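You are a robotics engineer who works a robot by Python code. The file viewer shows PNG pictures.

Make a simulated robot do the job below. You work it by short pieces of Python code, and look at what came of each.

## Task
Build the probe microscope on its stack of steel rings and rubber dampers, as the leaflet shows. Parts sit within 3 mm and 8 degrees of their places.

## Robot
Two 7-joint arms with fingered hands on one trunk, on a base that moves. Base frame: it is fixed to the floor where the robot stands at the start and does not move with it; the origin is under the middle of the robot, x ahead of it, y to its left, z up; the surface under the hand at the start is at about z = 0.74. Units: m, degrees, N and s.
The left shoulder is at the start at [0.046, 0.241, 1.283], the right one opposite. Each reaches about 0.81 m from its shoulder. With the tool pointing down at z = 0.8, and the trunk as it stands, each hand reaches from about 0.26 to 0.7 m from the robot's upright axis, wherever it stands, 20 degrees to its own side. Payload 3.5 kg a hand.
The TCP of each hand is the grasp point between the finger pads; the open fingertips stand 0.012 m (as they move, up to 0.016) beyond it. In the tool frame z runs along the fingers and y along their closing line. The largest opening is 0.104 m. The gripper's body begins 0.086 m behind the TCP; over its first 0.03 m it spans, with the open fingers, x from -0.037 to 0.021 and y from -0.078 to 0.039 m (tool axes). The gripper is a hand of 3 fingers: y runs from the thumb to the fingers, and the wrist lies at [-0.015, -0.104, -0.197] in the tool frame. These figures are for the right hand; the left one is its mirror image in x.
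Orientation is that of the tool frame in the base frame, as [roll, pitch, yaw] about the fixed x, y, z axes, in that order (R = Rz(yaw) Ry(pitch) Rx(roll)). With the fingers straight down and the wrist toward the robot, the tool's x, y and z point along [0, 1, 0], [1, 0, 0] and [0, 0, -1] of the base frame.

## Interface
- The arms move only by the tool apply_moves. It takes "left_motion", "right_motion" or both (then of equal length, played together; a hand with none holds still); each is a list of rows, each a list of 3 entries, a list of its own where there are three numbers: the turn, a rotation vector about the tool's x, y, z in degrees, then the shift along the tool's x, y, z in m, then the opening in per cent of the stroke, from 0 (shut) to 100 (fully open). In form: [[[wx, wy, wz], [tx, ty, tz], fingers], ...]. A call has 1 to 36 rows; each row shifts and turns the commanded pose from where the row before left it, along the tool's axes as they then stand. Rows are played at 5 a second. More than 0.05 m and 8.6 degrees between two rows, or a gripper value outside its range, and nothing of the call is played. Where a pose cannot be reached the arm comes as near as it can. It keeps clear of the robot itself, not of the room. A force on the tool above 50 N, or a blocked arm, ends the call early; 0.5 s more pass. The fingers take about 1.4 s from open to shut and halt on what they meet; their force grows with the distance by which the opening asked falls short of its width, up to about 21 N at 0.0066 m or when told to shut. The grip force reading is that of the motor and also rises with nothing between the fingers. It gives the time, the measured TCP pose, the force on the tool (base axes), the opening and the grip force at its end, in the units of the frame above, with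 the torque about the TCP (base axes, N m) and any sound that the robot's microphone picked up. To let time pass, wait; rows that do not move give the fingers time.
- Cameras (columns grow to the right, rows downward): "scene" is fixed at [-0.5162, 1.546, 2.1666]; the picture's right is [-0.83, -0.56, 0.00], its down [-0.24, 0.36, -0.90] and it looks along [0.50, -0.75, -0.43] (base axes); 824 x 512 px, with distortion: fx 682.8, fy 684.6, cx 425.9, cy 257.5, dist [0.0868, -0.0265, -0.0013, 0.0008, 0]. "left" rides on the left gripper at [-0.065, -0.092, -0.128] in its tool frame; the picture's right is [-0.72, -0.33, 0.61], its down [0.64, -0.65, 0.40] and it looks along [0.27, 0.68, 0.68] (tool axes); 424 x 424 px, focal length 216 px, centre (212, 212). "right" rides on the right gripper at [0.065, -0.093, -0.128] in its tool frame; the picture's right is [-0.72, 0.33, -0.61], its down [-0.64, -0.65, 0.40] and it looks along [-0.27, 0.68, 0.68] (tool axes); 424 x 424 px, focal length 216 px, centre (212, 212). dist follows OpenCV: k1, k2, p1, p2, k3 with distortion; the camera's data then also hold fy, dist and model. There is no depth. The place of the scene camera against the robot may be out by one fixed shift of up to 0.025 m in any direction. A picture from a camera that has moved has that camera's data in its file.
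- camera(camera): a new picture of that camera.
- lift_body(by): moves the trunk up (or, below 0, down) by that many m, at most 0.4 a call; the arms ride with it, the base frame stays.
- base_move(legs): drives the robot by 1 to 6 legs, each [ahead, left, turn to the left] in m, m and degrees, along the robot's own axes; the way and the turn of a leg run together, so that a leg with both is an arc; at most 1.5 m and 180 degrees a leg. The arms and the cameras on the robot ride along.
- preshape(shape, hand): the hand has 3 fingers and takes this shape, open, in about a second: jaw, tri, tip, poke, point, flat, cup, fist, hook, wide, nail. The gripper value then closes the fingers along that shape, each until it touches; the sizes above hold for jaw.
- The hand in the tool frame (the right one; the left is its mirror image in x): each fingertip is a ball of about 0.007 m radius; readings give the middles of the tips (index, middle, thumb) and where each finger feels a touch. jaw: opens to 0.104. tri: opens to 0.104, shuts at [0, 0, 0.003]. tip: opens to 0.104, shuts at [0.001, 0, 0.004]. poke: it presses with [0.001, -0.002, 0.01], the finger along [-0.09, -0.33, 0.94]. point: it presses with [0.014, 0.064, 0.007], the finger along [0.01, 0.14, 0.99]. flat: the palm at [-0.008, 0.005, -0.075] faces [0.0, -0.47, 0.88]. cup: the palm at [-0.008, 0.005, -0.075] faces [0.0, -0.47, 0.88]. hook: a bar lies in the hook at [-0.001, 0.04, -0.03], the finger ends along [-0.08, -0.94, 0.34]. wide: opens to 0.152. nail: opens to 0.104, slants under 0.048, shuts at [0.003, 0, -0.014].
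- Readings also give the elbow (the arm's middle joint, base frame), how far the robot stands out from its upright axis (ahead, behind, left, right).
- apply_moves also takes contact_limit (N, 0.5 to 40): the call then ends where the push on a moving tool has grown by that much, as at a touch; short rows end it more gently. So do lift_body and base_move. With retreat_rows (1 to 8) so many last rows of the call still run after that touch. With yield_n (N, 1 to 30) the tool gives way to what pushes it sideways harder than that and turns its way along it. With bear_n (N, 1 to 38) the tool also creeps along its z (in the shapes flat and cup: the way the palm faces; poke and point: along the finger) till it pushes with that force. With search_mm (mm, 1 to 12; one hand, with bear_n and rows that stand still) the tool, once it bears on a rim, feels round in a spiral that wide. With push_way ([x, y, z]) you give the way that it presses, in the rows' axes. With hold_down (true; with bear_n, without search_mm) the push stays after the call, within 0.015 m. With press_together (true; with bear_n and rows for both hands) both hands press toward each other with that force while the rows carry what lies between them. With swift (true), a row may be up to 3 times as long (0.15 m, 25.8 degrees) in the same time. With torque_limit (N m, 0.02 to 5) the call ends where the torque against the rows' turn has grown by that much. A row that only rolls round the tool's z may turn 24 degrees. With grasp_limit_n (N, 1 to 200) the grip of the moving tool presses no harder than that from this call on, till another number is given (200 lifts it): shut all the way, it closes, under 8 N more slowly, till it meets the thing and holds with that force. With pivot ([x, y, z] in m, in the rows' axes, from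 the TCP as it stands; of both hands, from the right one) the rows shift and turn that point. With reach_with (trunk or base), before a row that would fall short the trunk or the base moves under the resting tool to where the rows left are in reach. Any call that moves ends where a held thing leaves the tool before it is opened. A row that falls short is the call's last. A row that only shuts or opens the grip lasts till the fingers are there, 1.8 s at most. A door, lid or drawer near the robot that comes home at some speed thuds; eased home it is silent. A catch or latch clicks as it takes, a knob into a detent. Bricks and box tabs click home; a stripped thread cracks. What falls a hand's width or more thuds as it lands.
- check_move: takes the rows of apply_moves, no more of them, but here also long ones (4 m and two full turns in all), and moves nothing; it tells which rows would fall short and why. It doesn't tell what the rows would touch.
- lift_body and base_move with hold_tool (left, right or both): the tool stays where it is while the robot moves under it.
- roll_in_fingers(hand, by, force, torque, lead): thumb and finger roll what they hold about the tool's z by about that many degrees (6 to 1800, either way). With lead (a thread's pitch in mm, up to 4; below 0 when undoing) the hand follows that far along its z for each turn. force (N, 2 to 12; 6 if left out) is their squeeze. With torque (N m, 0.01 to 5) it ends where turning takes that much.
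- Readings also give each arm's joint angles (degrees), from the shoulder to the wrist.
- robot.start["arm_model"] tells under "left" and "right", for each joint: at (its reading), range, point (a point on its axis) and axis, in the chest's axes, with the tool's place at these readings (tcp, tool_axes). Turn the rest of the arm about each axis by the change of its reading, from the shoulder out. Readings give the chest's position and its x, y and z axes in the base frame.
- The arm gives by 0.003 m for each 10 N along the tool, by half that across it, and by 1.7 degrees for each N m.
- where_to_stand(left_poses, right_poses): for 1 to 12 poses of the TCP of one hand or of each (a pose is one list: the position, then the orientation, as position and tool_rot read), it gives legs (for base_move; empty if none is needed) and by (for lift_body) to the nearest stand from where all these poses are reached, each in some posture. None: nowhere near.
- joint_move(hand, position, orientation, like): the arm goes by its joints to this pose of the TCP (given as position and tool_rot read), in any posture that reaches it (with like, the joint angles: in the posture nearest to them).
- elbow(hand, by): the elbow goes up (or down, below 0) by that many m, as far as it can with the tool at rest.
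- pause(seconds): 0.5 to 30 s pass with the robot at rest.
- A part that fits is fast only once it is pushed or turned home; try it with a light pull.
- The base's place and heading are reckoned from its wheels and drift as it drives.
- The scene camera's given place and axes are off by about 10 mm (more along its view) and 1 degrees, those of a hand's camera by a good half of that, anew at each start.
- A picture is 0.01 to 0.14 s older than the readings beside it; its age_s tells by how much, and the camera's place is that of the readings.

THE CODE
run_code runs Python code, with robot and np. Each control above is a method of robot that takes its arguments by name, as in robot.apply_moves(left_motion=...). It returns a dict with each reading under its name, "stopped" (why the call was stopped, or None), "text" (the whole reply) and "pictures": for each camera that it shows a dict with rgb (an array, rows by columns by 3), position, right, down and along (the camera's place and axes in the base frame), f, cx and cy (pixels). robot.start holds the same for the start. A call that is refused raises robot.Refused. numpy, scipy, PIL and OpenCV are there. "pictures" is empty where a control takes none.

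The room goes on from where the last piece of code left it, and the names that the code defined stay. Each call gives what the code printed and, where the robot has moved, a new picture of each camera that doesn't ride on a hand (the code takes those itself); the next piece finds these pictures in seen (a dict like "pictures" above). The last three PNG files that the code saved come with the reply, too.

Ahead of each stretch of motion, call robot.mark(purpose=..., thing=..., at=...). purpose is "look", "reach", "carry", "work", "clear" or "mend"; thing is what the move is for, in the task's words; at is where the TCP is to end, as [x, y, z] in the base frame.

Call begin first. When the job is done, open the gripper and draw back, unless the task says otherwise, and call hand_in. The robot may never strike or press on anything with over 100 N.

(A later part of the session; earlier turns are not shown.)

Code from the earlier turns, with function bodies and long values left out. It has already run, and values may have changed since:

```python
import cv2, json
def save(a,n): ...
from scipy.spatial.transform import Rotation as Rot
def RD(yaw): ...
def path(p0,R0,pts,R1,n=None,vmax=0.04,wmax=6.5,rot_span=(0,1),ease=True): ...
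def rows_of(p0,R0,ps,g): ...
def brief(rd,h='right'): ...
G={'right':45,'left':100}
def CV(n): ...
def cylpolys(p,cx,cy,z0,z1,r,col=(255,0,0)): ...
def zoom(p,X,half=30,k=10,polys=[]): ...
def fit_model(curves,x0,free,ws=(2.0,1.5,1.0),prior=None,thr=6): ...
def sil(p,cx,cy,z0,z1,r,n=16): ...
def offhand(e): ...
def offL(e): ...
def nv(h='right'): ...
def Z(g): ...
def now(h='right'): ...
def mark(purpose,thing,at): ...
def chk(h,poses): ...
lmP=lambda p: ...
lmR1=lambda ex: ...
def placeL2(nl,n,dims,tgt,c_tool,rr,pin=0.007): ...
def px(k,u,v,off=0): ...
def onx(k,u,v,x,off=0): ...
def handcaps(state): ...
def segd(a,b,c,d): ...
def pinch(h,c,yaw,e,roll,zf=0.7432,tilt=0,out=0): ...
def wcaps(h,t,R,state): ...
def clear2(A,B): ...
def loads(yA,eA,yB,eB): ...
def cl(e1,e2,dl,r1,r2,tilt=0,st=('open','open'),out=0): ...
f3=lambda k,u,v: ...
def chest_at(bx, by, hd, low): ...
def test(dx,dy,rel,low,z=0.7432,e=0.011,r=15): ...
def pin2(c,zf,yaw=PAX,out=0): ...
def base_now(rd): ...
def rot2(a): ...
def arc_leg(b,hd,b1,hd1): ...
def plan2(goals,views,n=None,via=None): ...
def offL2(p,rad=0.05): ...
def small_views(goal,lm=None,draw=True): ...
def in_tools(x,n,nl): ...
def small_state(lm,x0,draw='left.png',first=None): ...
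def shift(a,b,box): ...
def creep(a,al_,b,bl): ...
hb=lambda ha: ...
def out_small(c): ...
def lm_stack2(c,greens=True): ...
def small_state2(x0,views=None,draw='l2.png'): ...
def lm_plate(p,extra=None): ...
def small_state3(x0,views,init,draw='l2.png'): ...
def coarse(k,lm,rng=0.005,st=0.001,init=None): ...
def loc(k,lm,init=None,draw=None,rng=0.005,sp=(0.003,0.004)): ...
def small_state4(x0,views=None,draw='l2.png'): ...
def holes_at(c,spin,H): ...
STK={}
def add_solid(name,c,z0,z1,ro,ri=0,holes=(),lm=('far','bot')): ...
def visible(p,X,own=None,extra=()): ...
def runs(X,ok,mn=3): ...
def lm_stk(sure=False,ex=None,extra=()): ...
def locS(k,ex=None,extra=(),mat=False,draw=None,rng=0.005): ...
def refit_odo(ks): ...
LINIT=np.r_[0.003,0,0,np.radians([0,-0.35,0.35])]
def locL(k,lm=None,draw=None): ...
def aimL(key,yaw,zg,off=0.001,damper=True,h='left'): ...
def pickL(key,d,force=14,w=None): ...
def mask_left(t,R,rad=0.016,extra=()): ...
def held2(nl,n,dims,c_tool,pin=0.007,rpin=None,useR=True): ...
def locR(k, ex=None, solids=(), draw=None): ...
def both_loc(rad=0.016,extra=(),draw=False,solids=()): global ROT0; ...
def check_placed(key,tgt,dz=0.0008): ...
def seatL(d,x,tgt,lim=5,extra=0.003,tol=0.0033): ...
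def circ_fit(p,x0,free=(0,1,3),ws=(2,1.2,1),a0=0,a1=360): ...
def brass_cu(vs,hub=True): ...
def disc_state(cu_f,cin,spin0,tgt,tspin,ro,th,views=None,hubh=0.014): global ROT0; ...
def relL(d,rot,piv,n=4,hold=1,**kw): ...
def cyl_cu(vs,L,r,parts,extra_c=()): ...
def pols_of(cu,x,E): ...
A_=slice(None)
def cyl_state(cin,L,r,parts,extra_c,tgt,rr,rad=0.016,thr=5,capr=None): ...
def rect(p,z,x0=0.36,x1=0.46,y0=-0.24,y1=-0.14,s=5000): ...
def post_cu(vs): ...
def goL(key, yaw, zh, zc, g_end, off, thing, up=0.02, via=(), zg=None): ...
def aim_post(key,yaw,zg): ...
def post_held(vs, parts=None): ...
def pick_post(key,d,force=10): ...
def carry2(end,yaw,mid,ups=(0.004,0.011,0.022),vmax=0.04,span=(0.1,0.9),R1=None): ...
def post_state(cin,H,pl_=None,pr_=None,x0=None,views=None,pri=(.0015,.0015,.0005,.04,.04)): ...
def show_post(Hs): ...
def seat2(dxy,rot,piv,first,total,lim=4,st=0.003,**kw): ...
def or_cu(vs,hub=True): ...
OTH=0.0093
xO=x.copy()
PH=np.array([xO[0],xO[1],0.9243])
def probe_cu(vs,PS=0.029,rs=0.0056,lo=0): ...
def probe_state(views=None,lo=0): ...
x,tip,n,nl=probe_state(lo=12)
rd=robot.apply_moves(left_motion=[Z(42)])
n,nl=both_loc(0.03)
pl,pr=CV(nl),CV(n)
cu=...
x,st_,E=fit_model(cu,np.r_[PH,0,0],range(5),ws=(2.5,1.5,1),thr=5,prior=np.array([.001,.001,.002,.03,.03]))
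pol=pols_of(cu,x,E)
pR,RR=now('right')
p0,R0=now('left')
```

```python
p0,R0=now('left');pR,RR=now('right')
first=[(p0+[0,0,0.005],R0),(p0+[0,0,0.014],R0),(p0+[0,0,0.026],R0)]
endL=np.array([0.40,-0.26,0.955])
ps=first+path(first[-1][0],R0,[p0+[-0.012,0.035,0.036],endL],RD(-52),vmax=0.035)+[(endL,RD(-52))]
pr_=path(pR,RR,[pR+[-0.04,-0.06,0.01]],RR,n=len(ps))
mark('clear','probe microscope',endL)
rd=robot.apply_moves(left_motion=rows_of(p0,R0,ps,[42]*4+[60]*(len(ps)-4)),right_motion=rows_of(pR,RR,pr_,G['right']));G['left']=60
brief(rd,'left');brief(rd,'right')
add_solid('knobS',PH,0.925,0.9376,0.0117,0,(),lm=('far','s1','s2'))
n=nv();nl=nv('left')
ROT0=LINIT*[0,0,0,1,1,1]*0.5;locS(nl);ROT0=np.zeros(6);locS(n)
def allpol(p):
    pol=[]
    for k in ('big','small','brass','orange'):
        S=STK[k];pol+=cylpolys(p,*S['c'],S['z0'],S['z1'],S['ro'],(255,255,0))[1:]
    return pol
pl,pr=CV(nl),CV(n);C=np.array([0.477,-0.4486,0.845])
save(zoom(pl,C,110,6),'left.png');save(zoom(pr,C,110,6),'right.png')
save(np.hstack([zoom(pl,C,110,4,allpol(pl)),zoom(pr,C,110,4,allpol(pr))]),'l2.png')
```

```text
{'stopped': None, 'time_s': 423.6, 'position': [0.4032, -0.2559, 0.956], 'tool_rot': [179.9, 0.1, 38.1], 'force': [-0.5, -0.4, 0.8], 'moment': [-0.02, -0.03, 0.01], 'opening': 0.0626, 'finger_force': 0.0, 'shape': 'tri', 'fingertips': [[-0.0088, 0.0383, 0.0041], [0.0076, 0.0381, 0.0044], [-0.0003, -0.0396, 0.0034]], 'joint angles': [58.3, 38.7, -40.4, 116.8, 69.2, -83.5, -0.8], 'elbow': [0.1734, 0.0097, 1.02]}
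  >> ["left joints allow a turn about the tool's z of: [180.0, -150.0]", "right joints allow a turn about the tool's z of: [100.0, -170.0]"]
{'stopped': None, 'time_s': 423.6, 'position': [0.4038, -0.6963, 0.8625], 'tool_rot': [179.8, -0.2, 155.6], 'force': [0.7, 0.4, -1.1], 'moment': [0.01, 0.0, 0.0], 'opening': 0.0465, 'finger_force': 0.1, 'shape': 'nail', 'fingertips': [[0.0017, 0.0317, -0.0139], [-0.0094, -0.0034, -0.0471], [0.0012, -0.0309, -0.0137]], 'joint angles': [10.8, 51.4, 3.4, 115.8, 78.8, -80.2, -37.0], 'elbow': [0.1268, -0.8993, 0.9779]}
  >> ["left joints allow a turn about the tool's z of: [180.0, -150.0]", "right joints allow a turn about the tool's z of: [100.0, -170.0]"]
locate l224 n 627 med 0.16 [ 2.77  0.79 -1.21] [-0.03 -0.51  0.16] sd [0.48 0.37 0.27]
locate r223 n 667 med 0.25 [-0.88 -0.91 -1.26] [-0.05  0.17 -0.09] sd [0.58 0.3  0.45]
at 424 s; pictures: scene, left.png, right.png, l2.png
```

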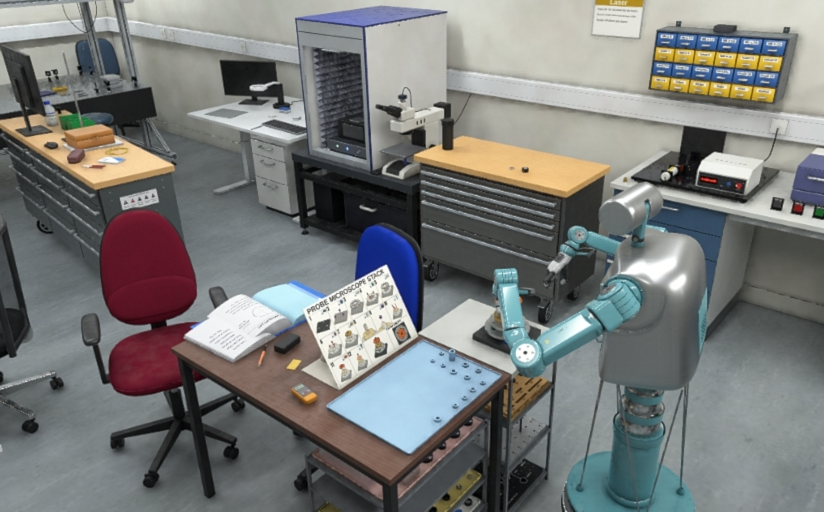

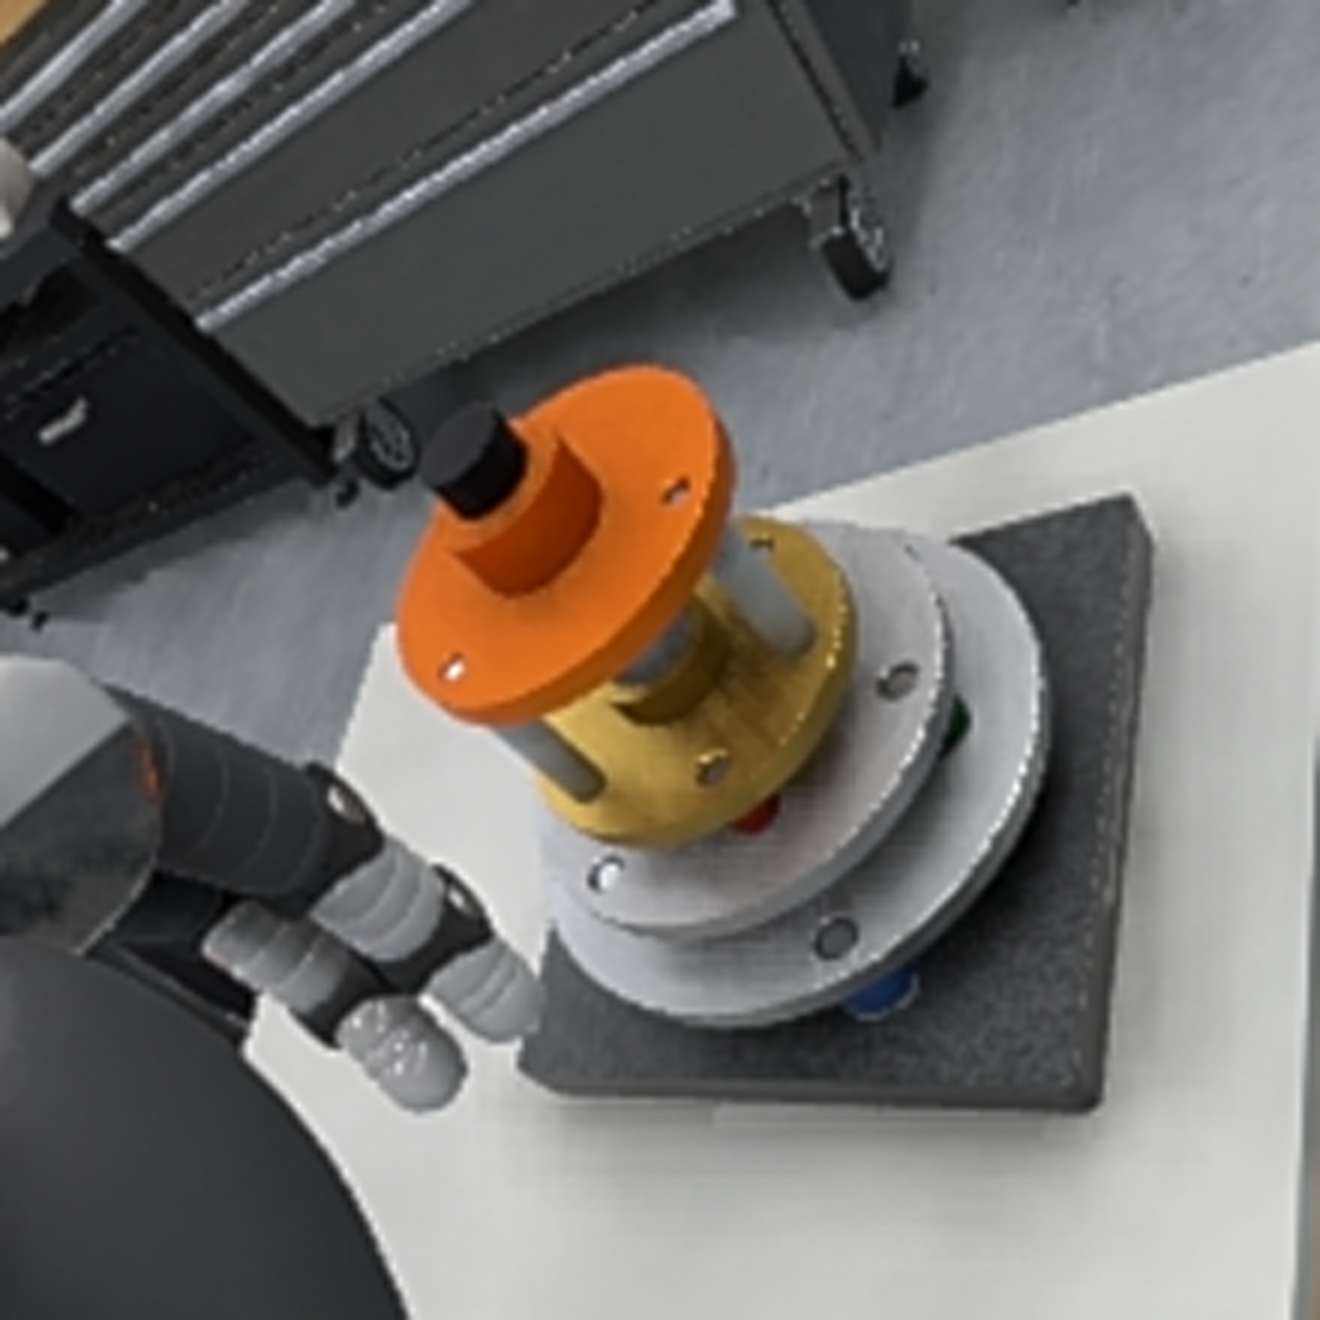

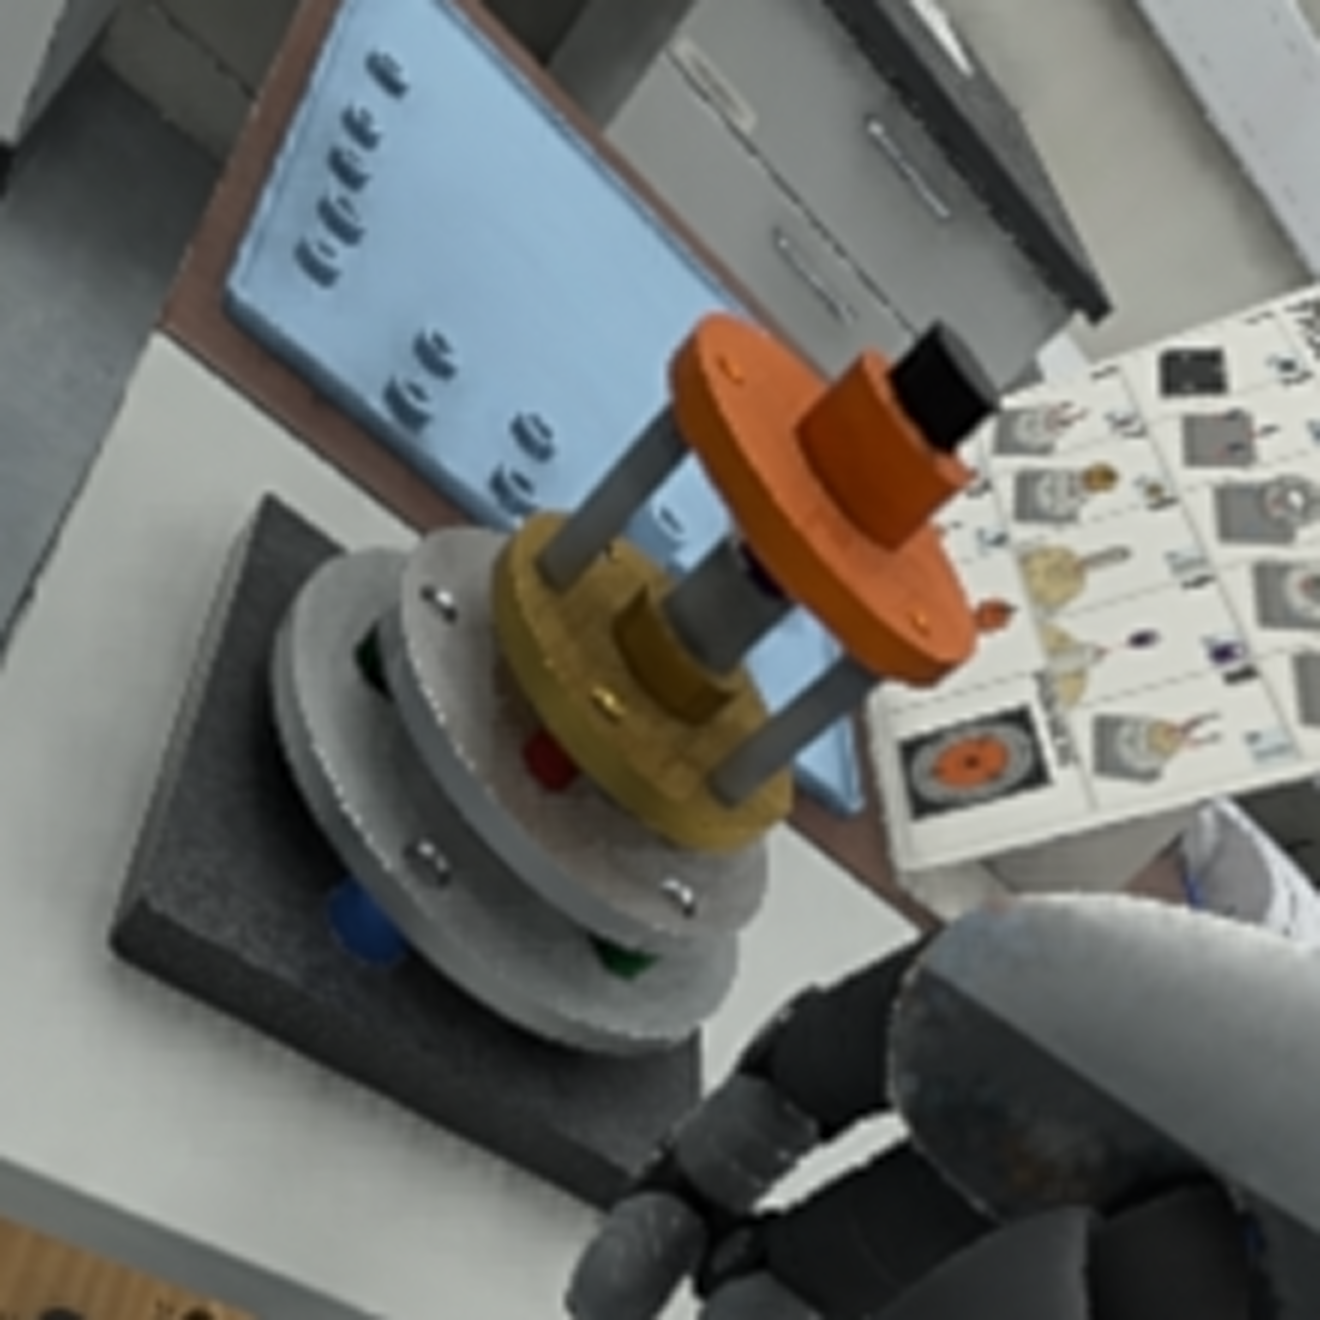

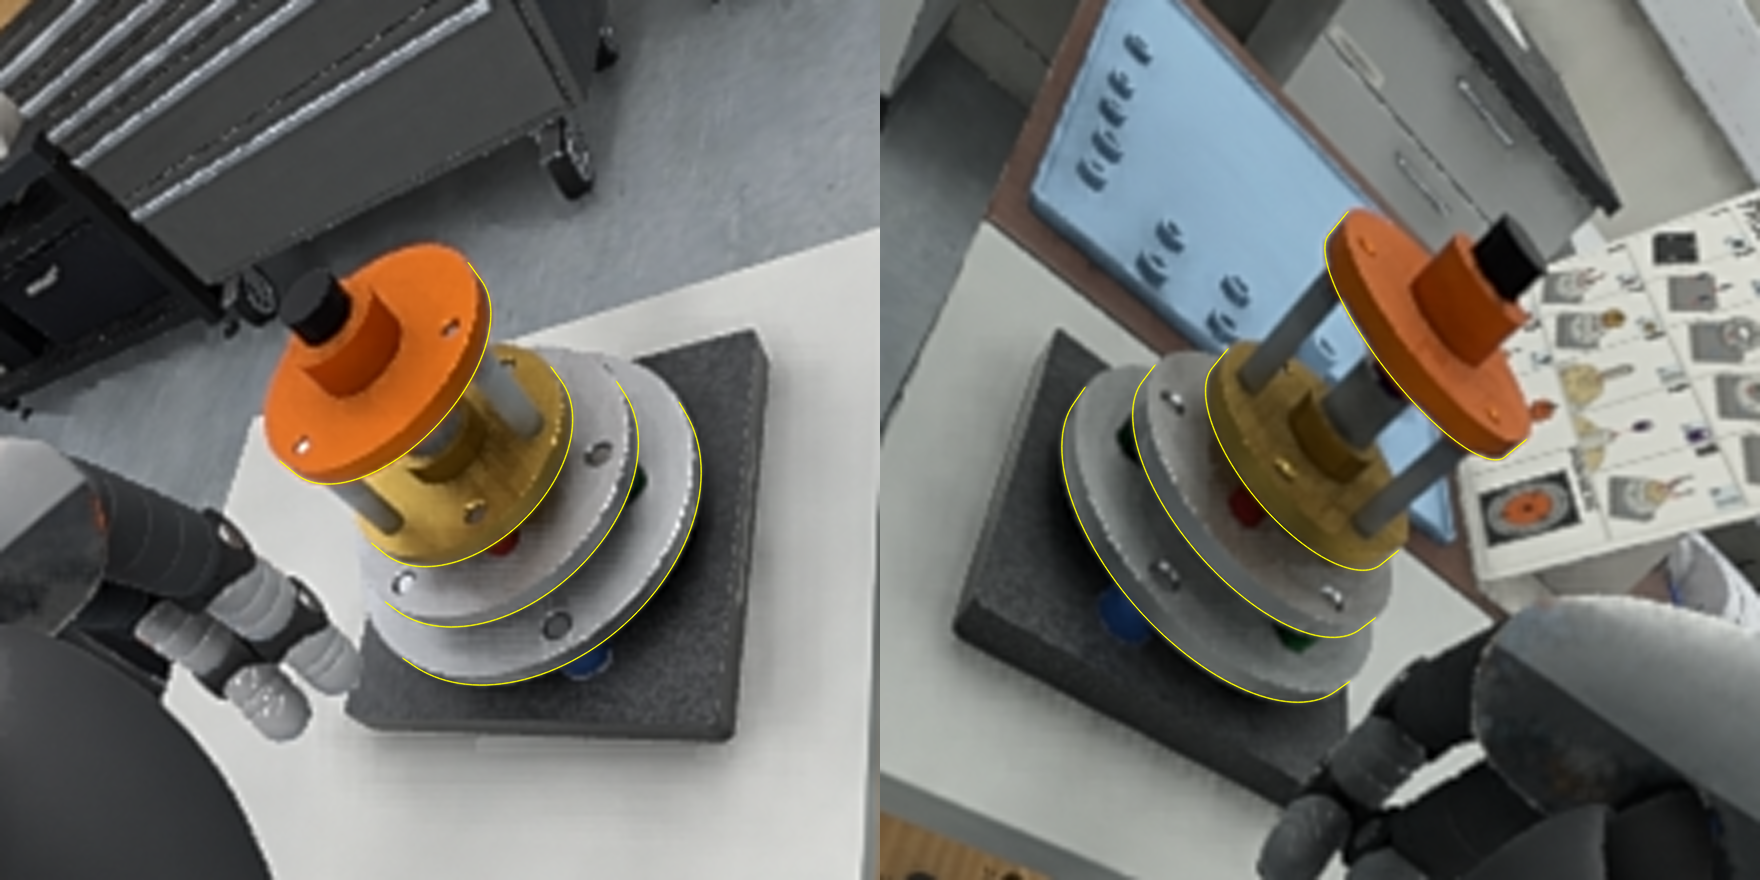

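```python
for k in ('big','small','brass','orange'):
    S=STK[k];th=S['z1']-S['z0']
    def cu(x,S=S,th=th,k=k):
        Rr=Rot.from_rotvec([x[3],x[4],0]).as_matrix();c=x[:3];out=[]
        for p in (pl,pr):
            q={'position':Rr.T@(p['position']-c)};S_=sil(q,0,0,-th,0,S['ro'],60);S0=sil(p,*S['c'],S['z0'],S['z1'],S['ro'],60)
            for kk in ('far','near','bot'):
                v=visible(p,S0[kk],k)
                for Y in runs(np.c_[S_[kk]@Rr.T+c],v): out.append((p,p['rgb'],Y,0,offL if p['cam']=='left' else offhand))
        return out
    x,st_,E=fit_model(cu,np.r_[S['c'],S['z1'],0,0],range(5),ws=(1.5,1),thr=6,prior=np.array([.003,.003,.003,.05,.05]))
    print(k,np.round(x[:3],4),'off big-ring axis mm',np.round((x[:2]-STK['big']['c'])*1000,1),'tilt',np.round(np.degrees(x[3:]),1),st_)
save(cv2.resize(seen['scene']['rgb'][230:470,260:600],None,fx=5,fy=5,interpolation=cv2.INTER_CUBIC),'scene.png')
```

```text
big [ 0.4763 -0.4483  0.7918] off big-ring axis mm [-0.1 -0.2] tilt [-0.1  0.1] (272, 0.14)
small [ 0.4767 -0.4485  0.8181] off big-ring axis mm [ 0.3 -0.4] tilt [ 0.1 -0.1] (273, 0.14)
brass [ 0.4771 -0.4485  0.8424] off big-ring axis mm [ 0.7 -0.4] tilt [-0.1 -0.3] (271, 0.17)
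orange [ 0.477  -0.4487  0.9041] off big-ring axis mm [ 0.6 -0.6] tilt [-0.3  0.1] (323, 0.12)
at 424 s; pictures: scene.png
```

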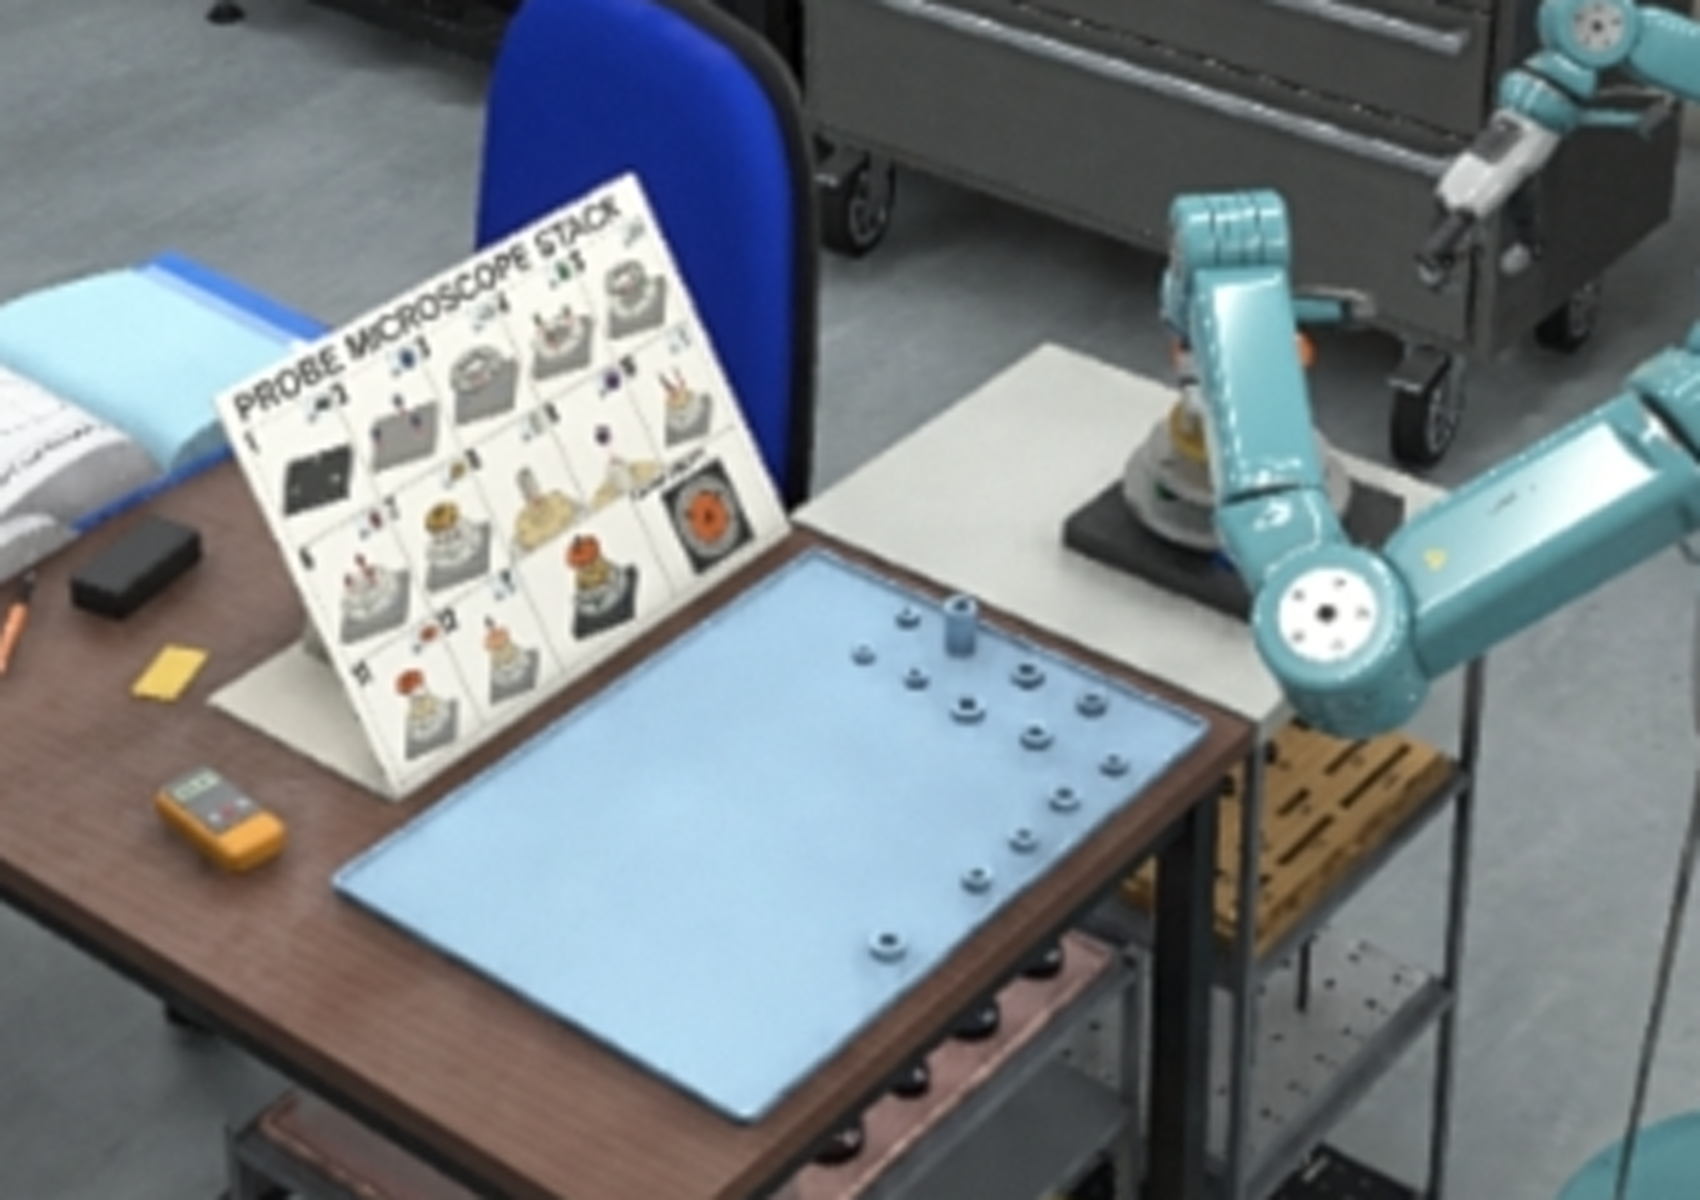

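Request:
hand_in()

```text
Handed in.
```

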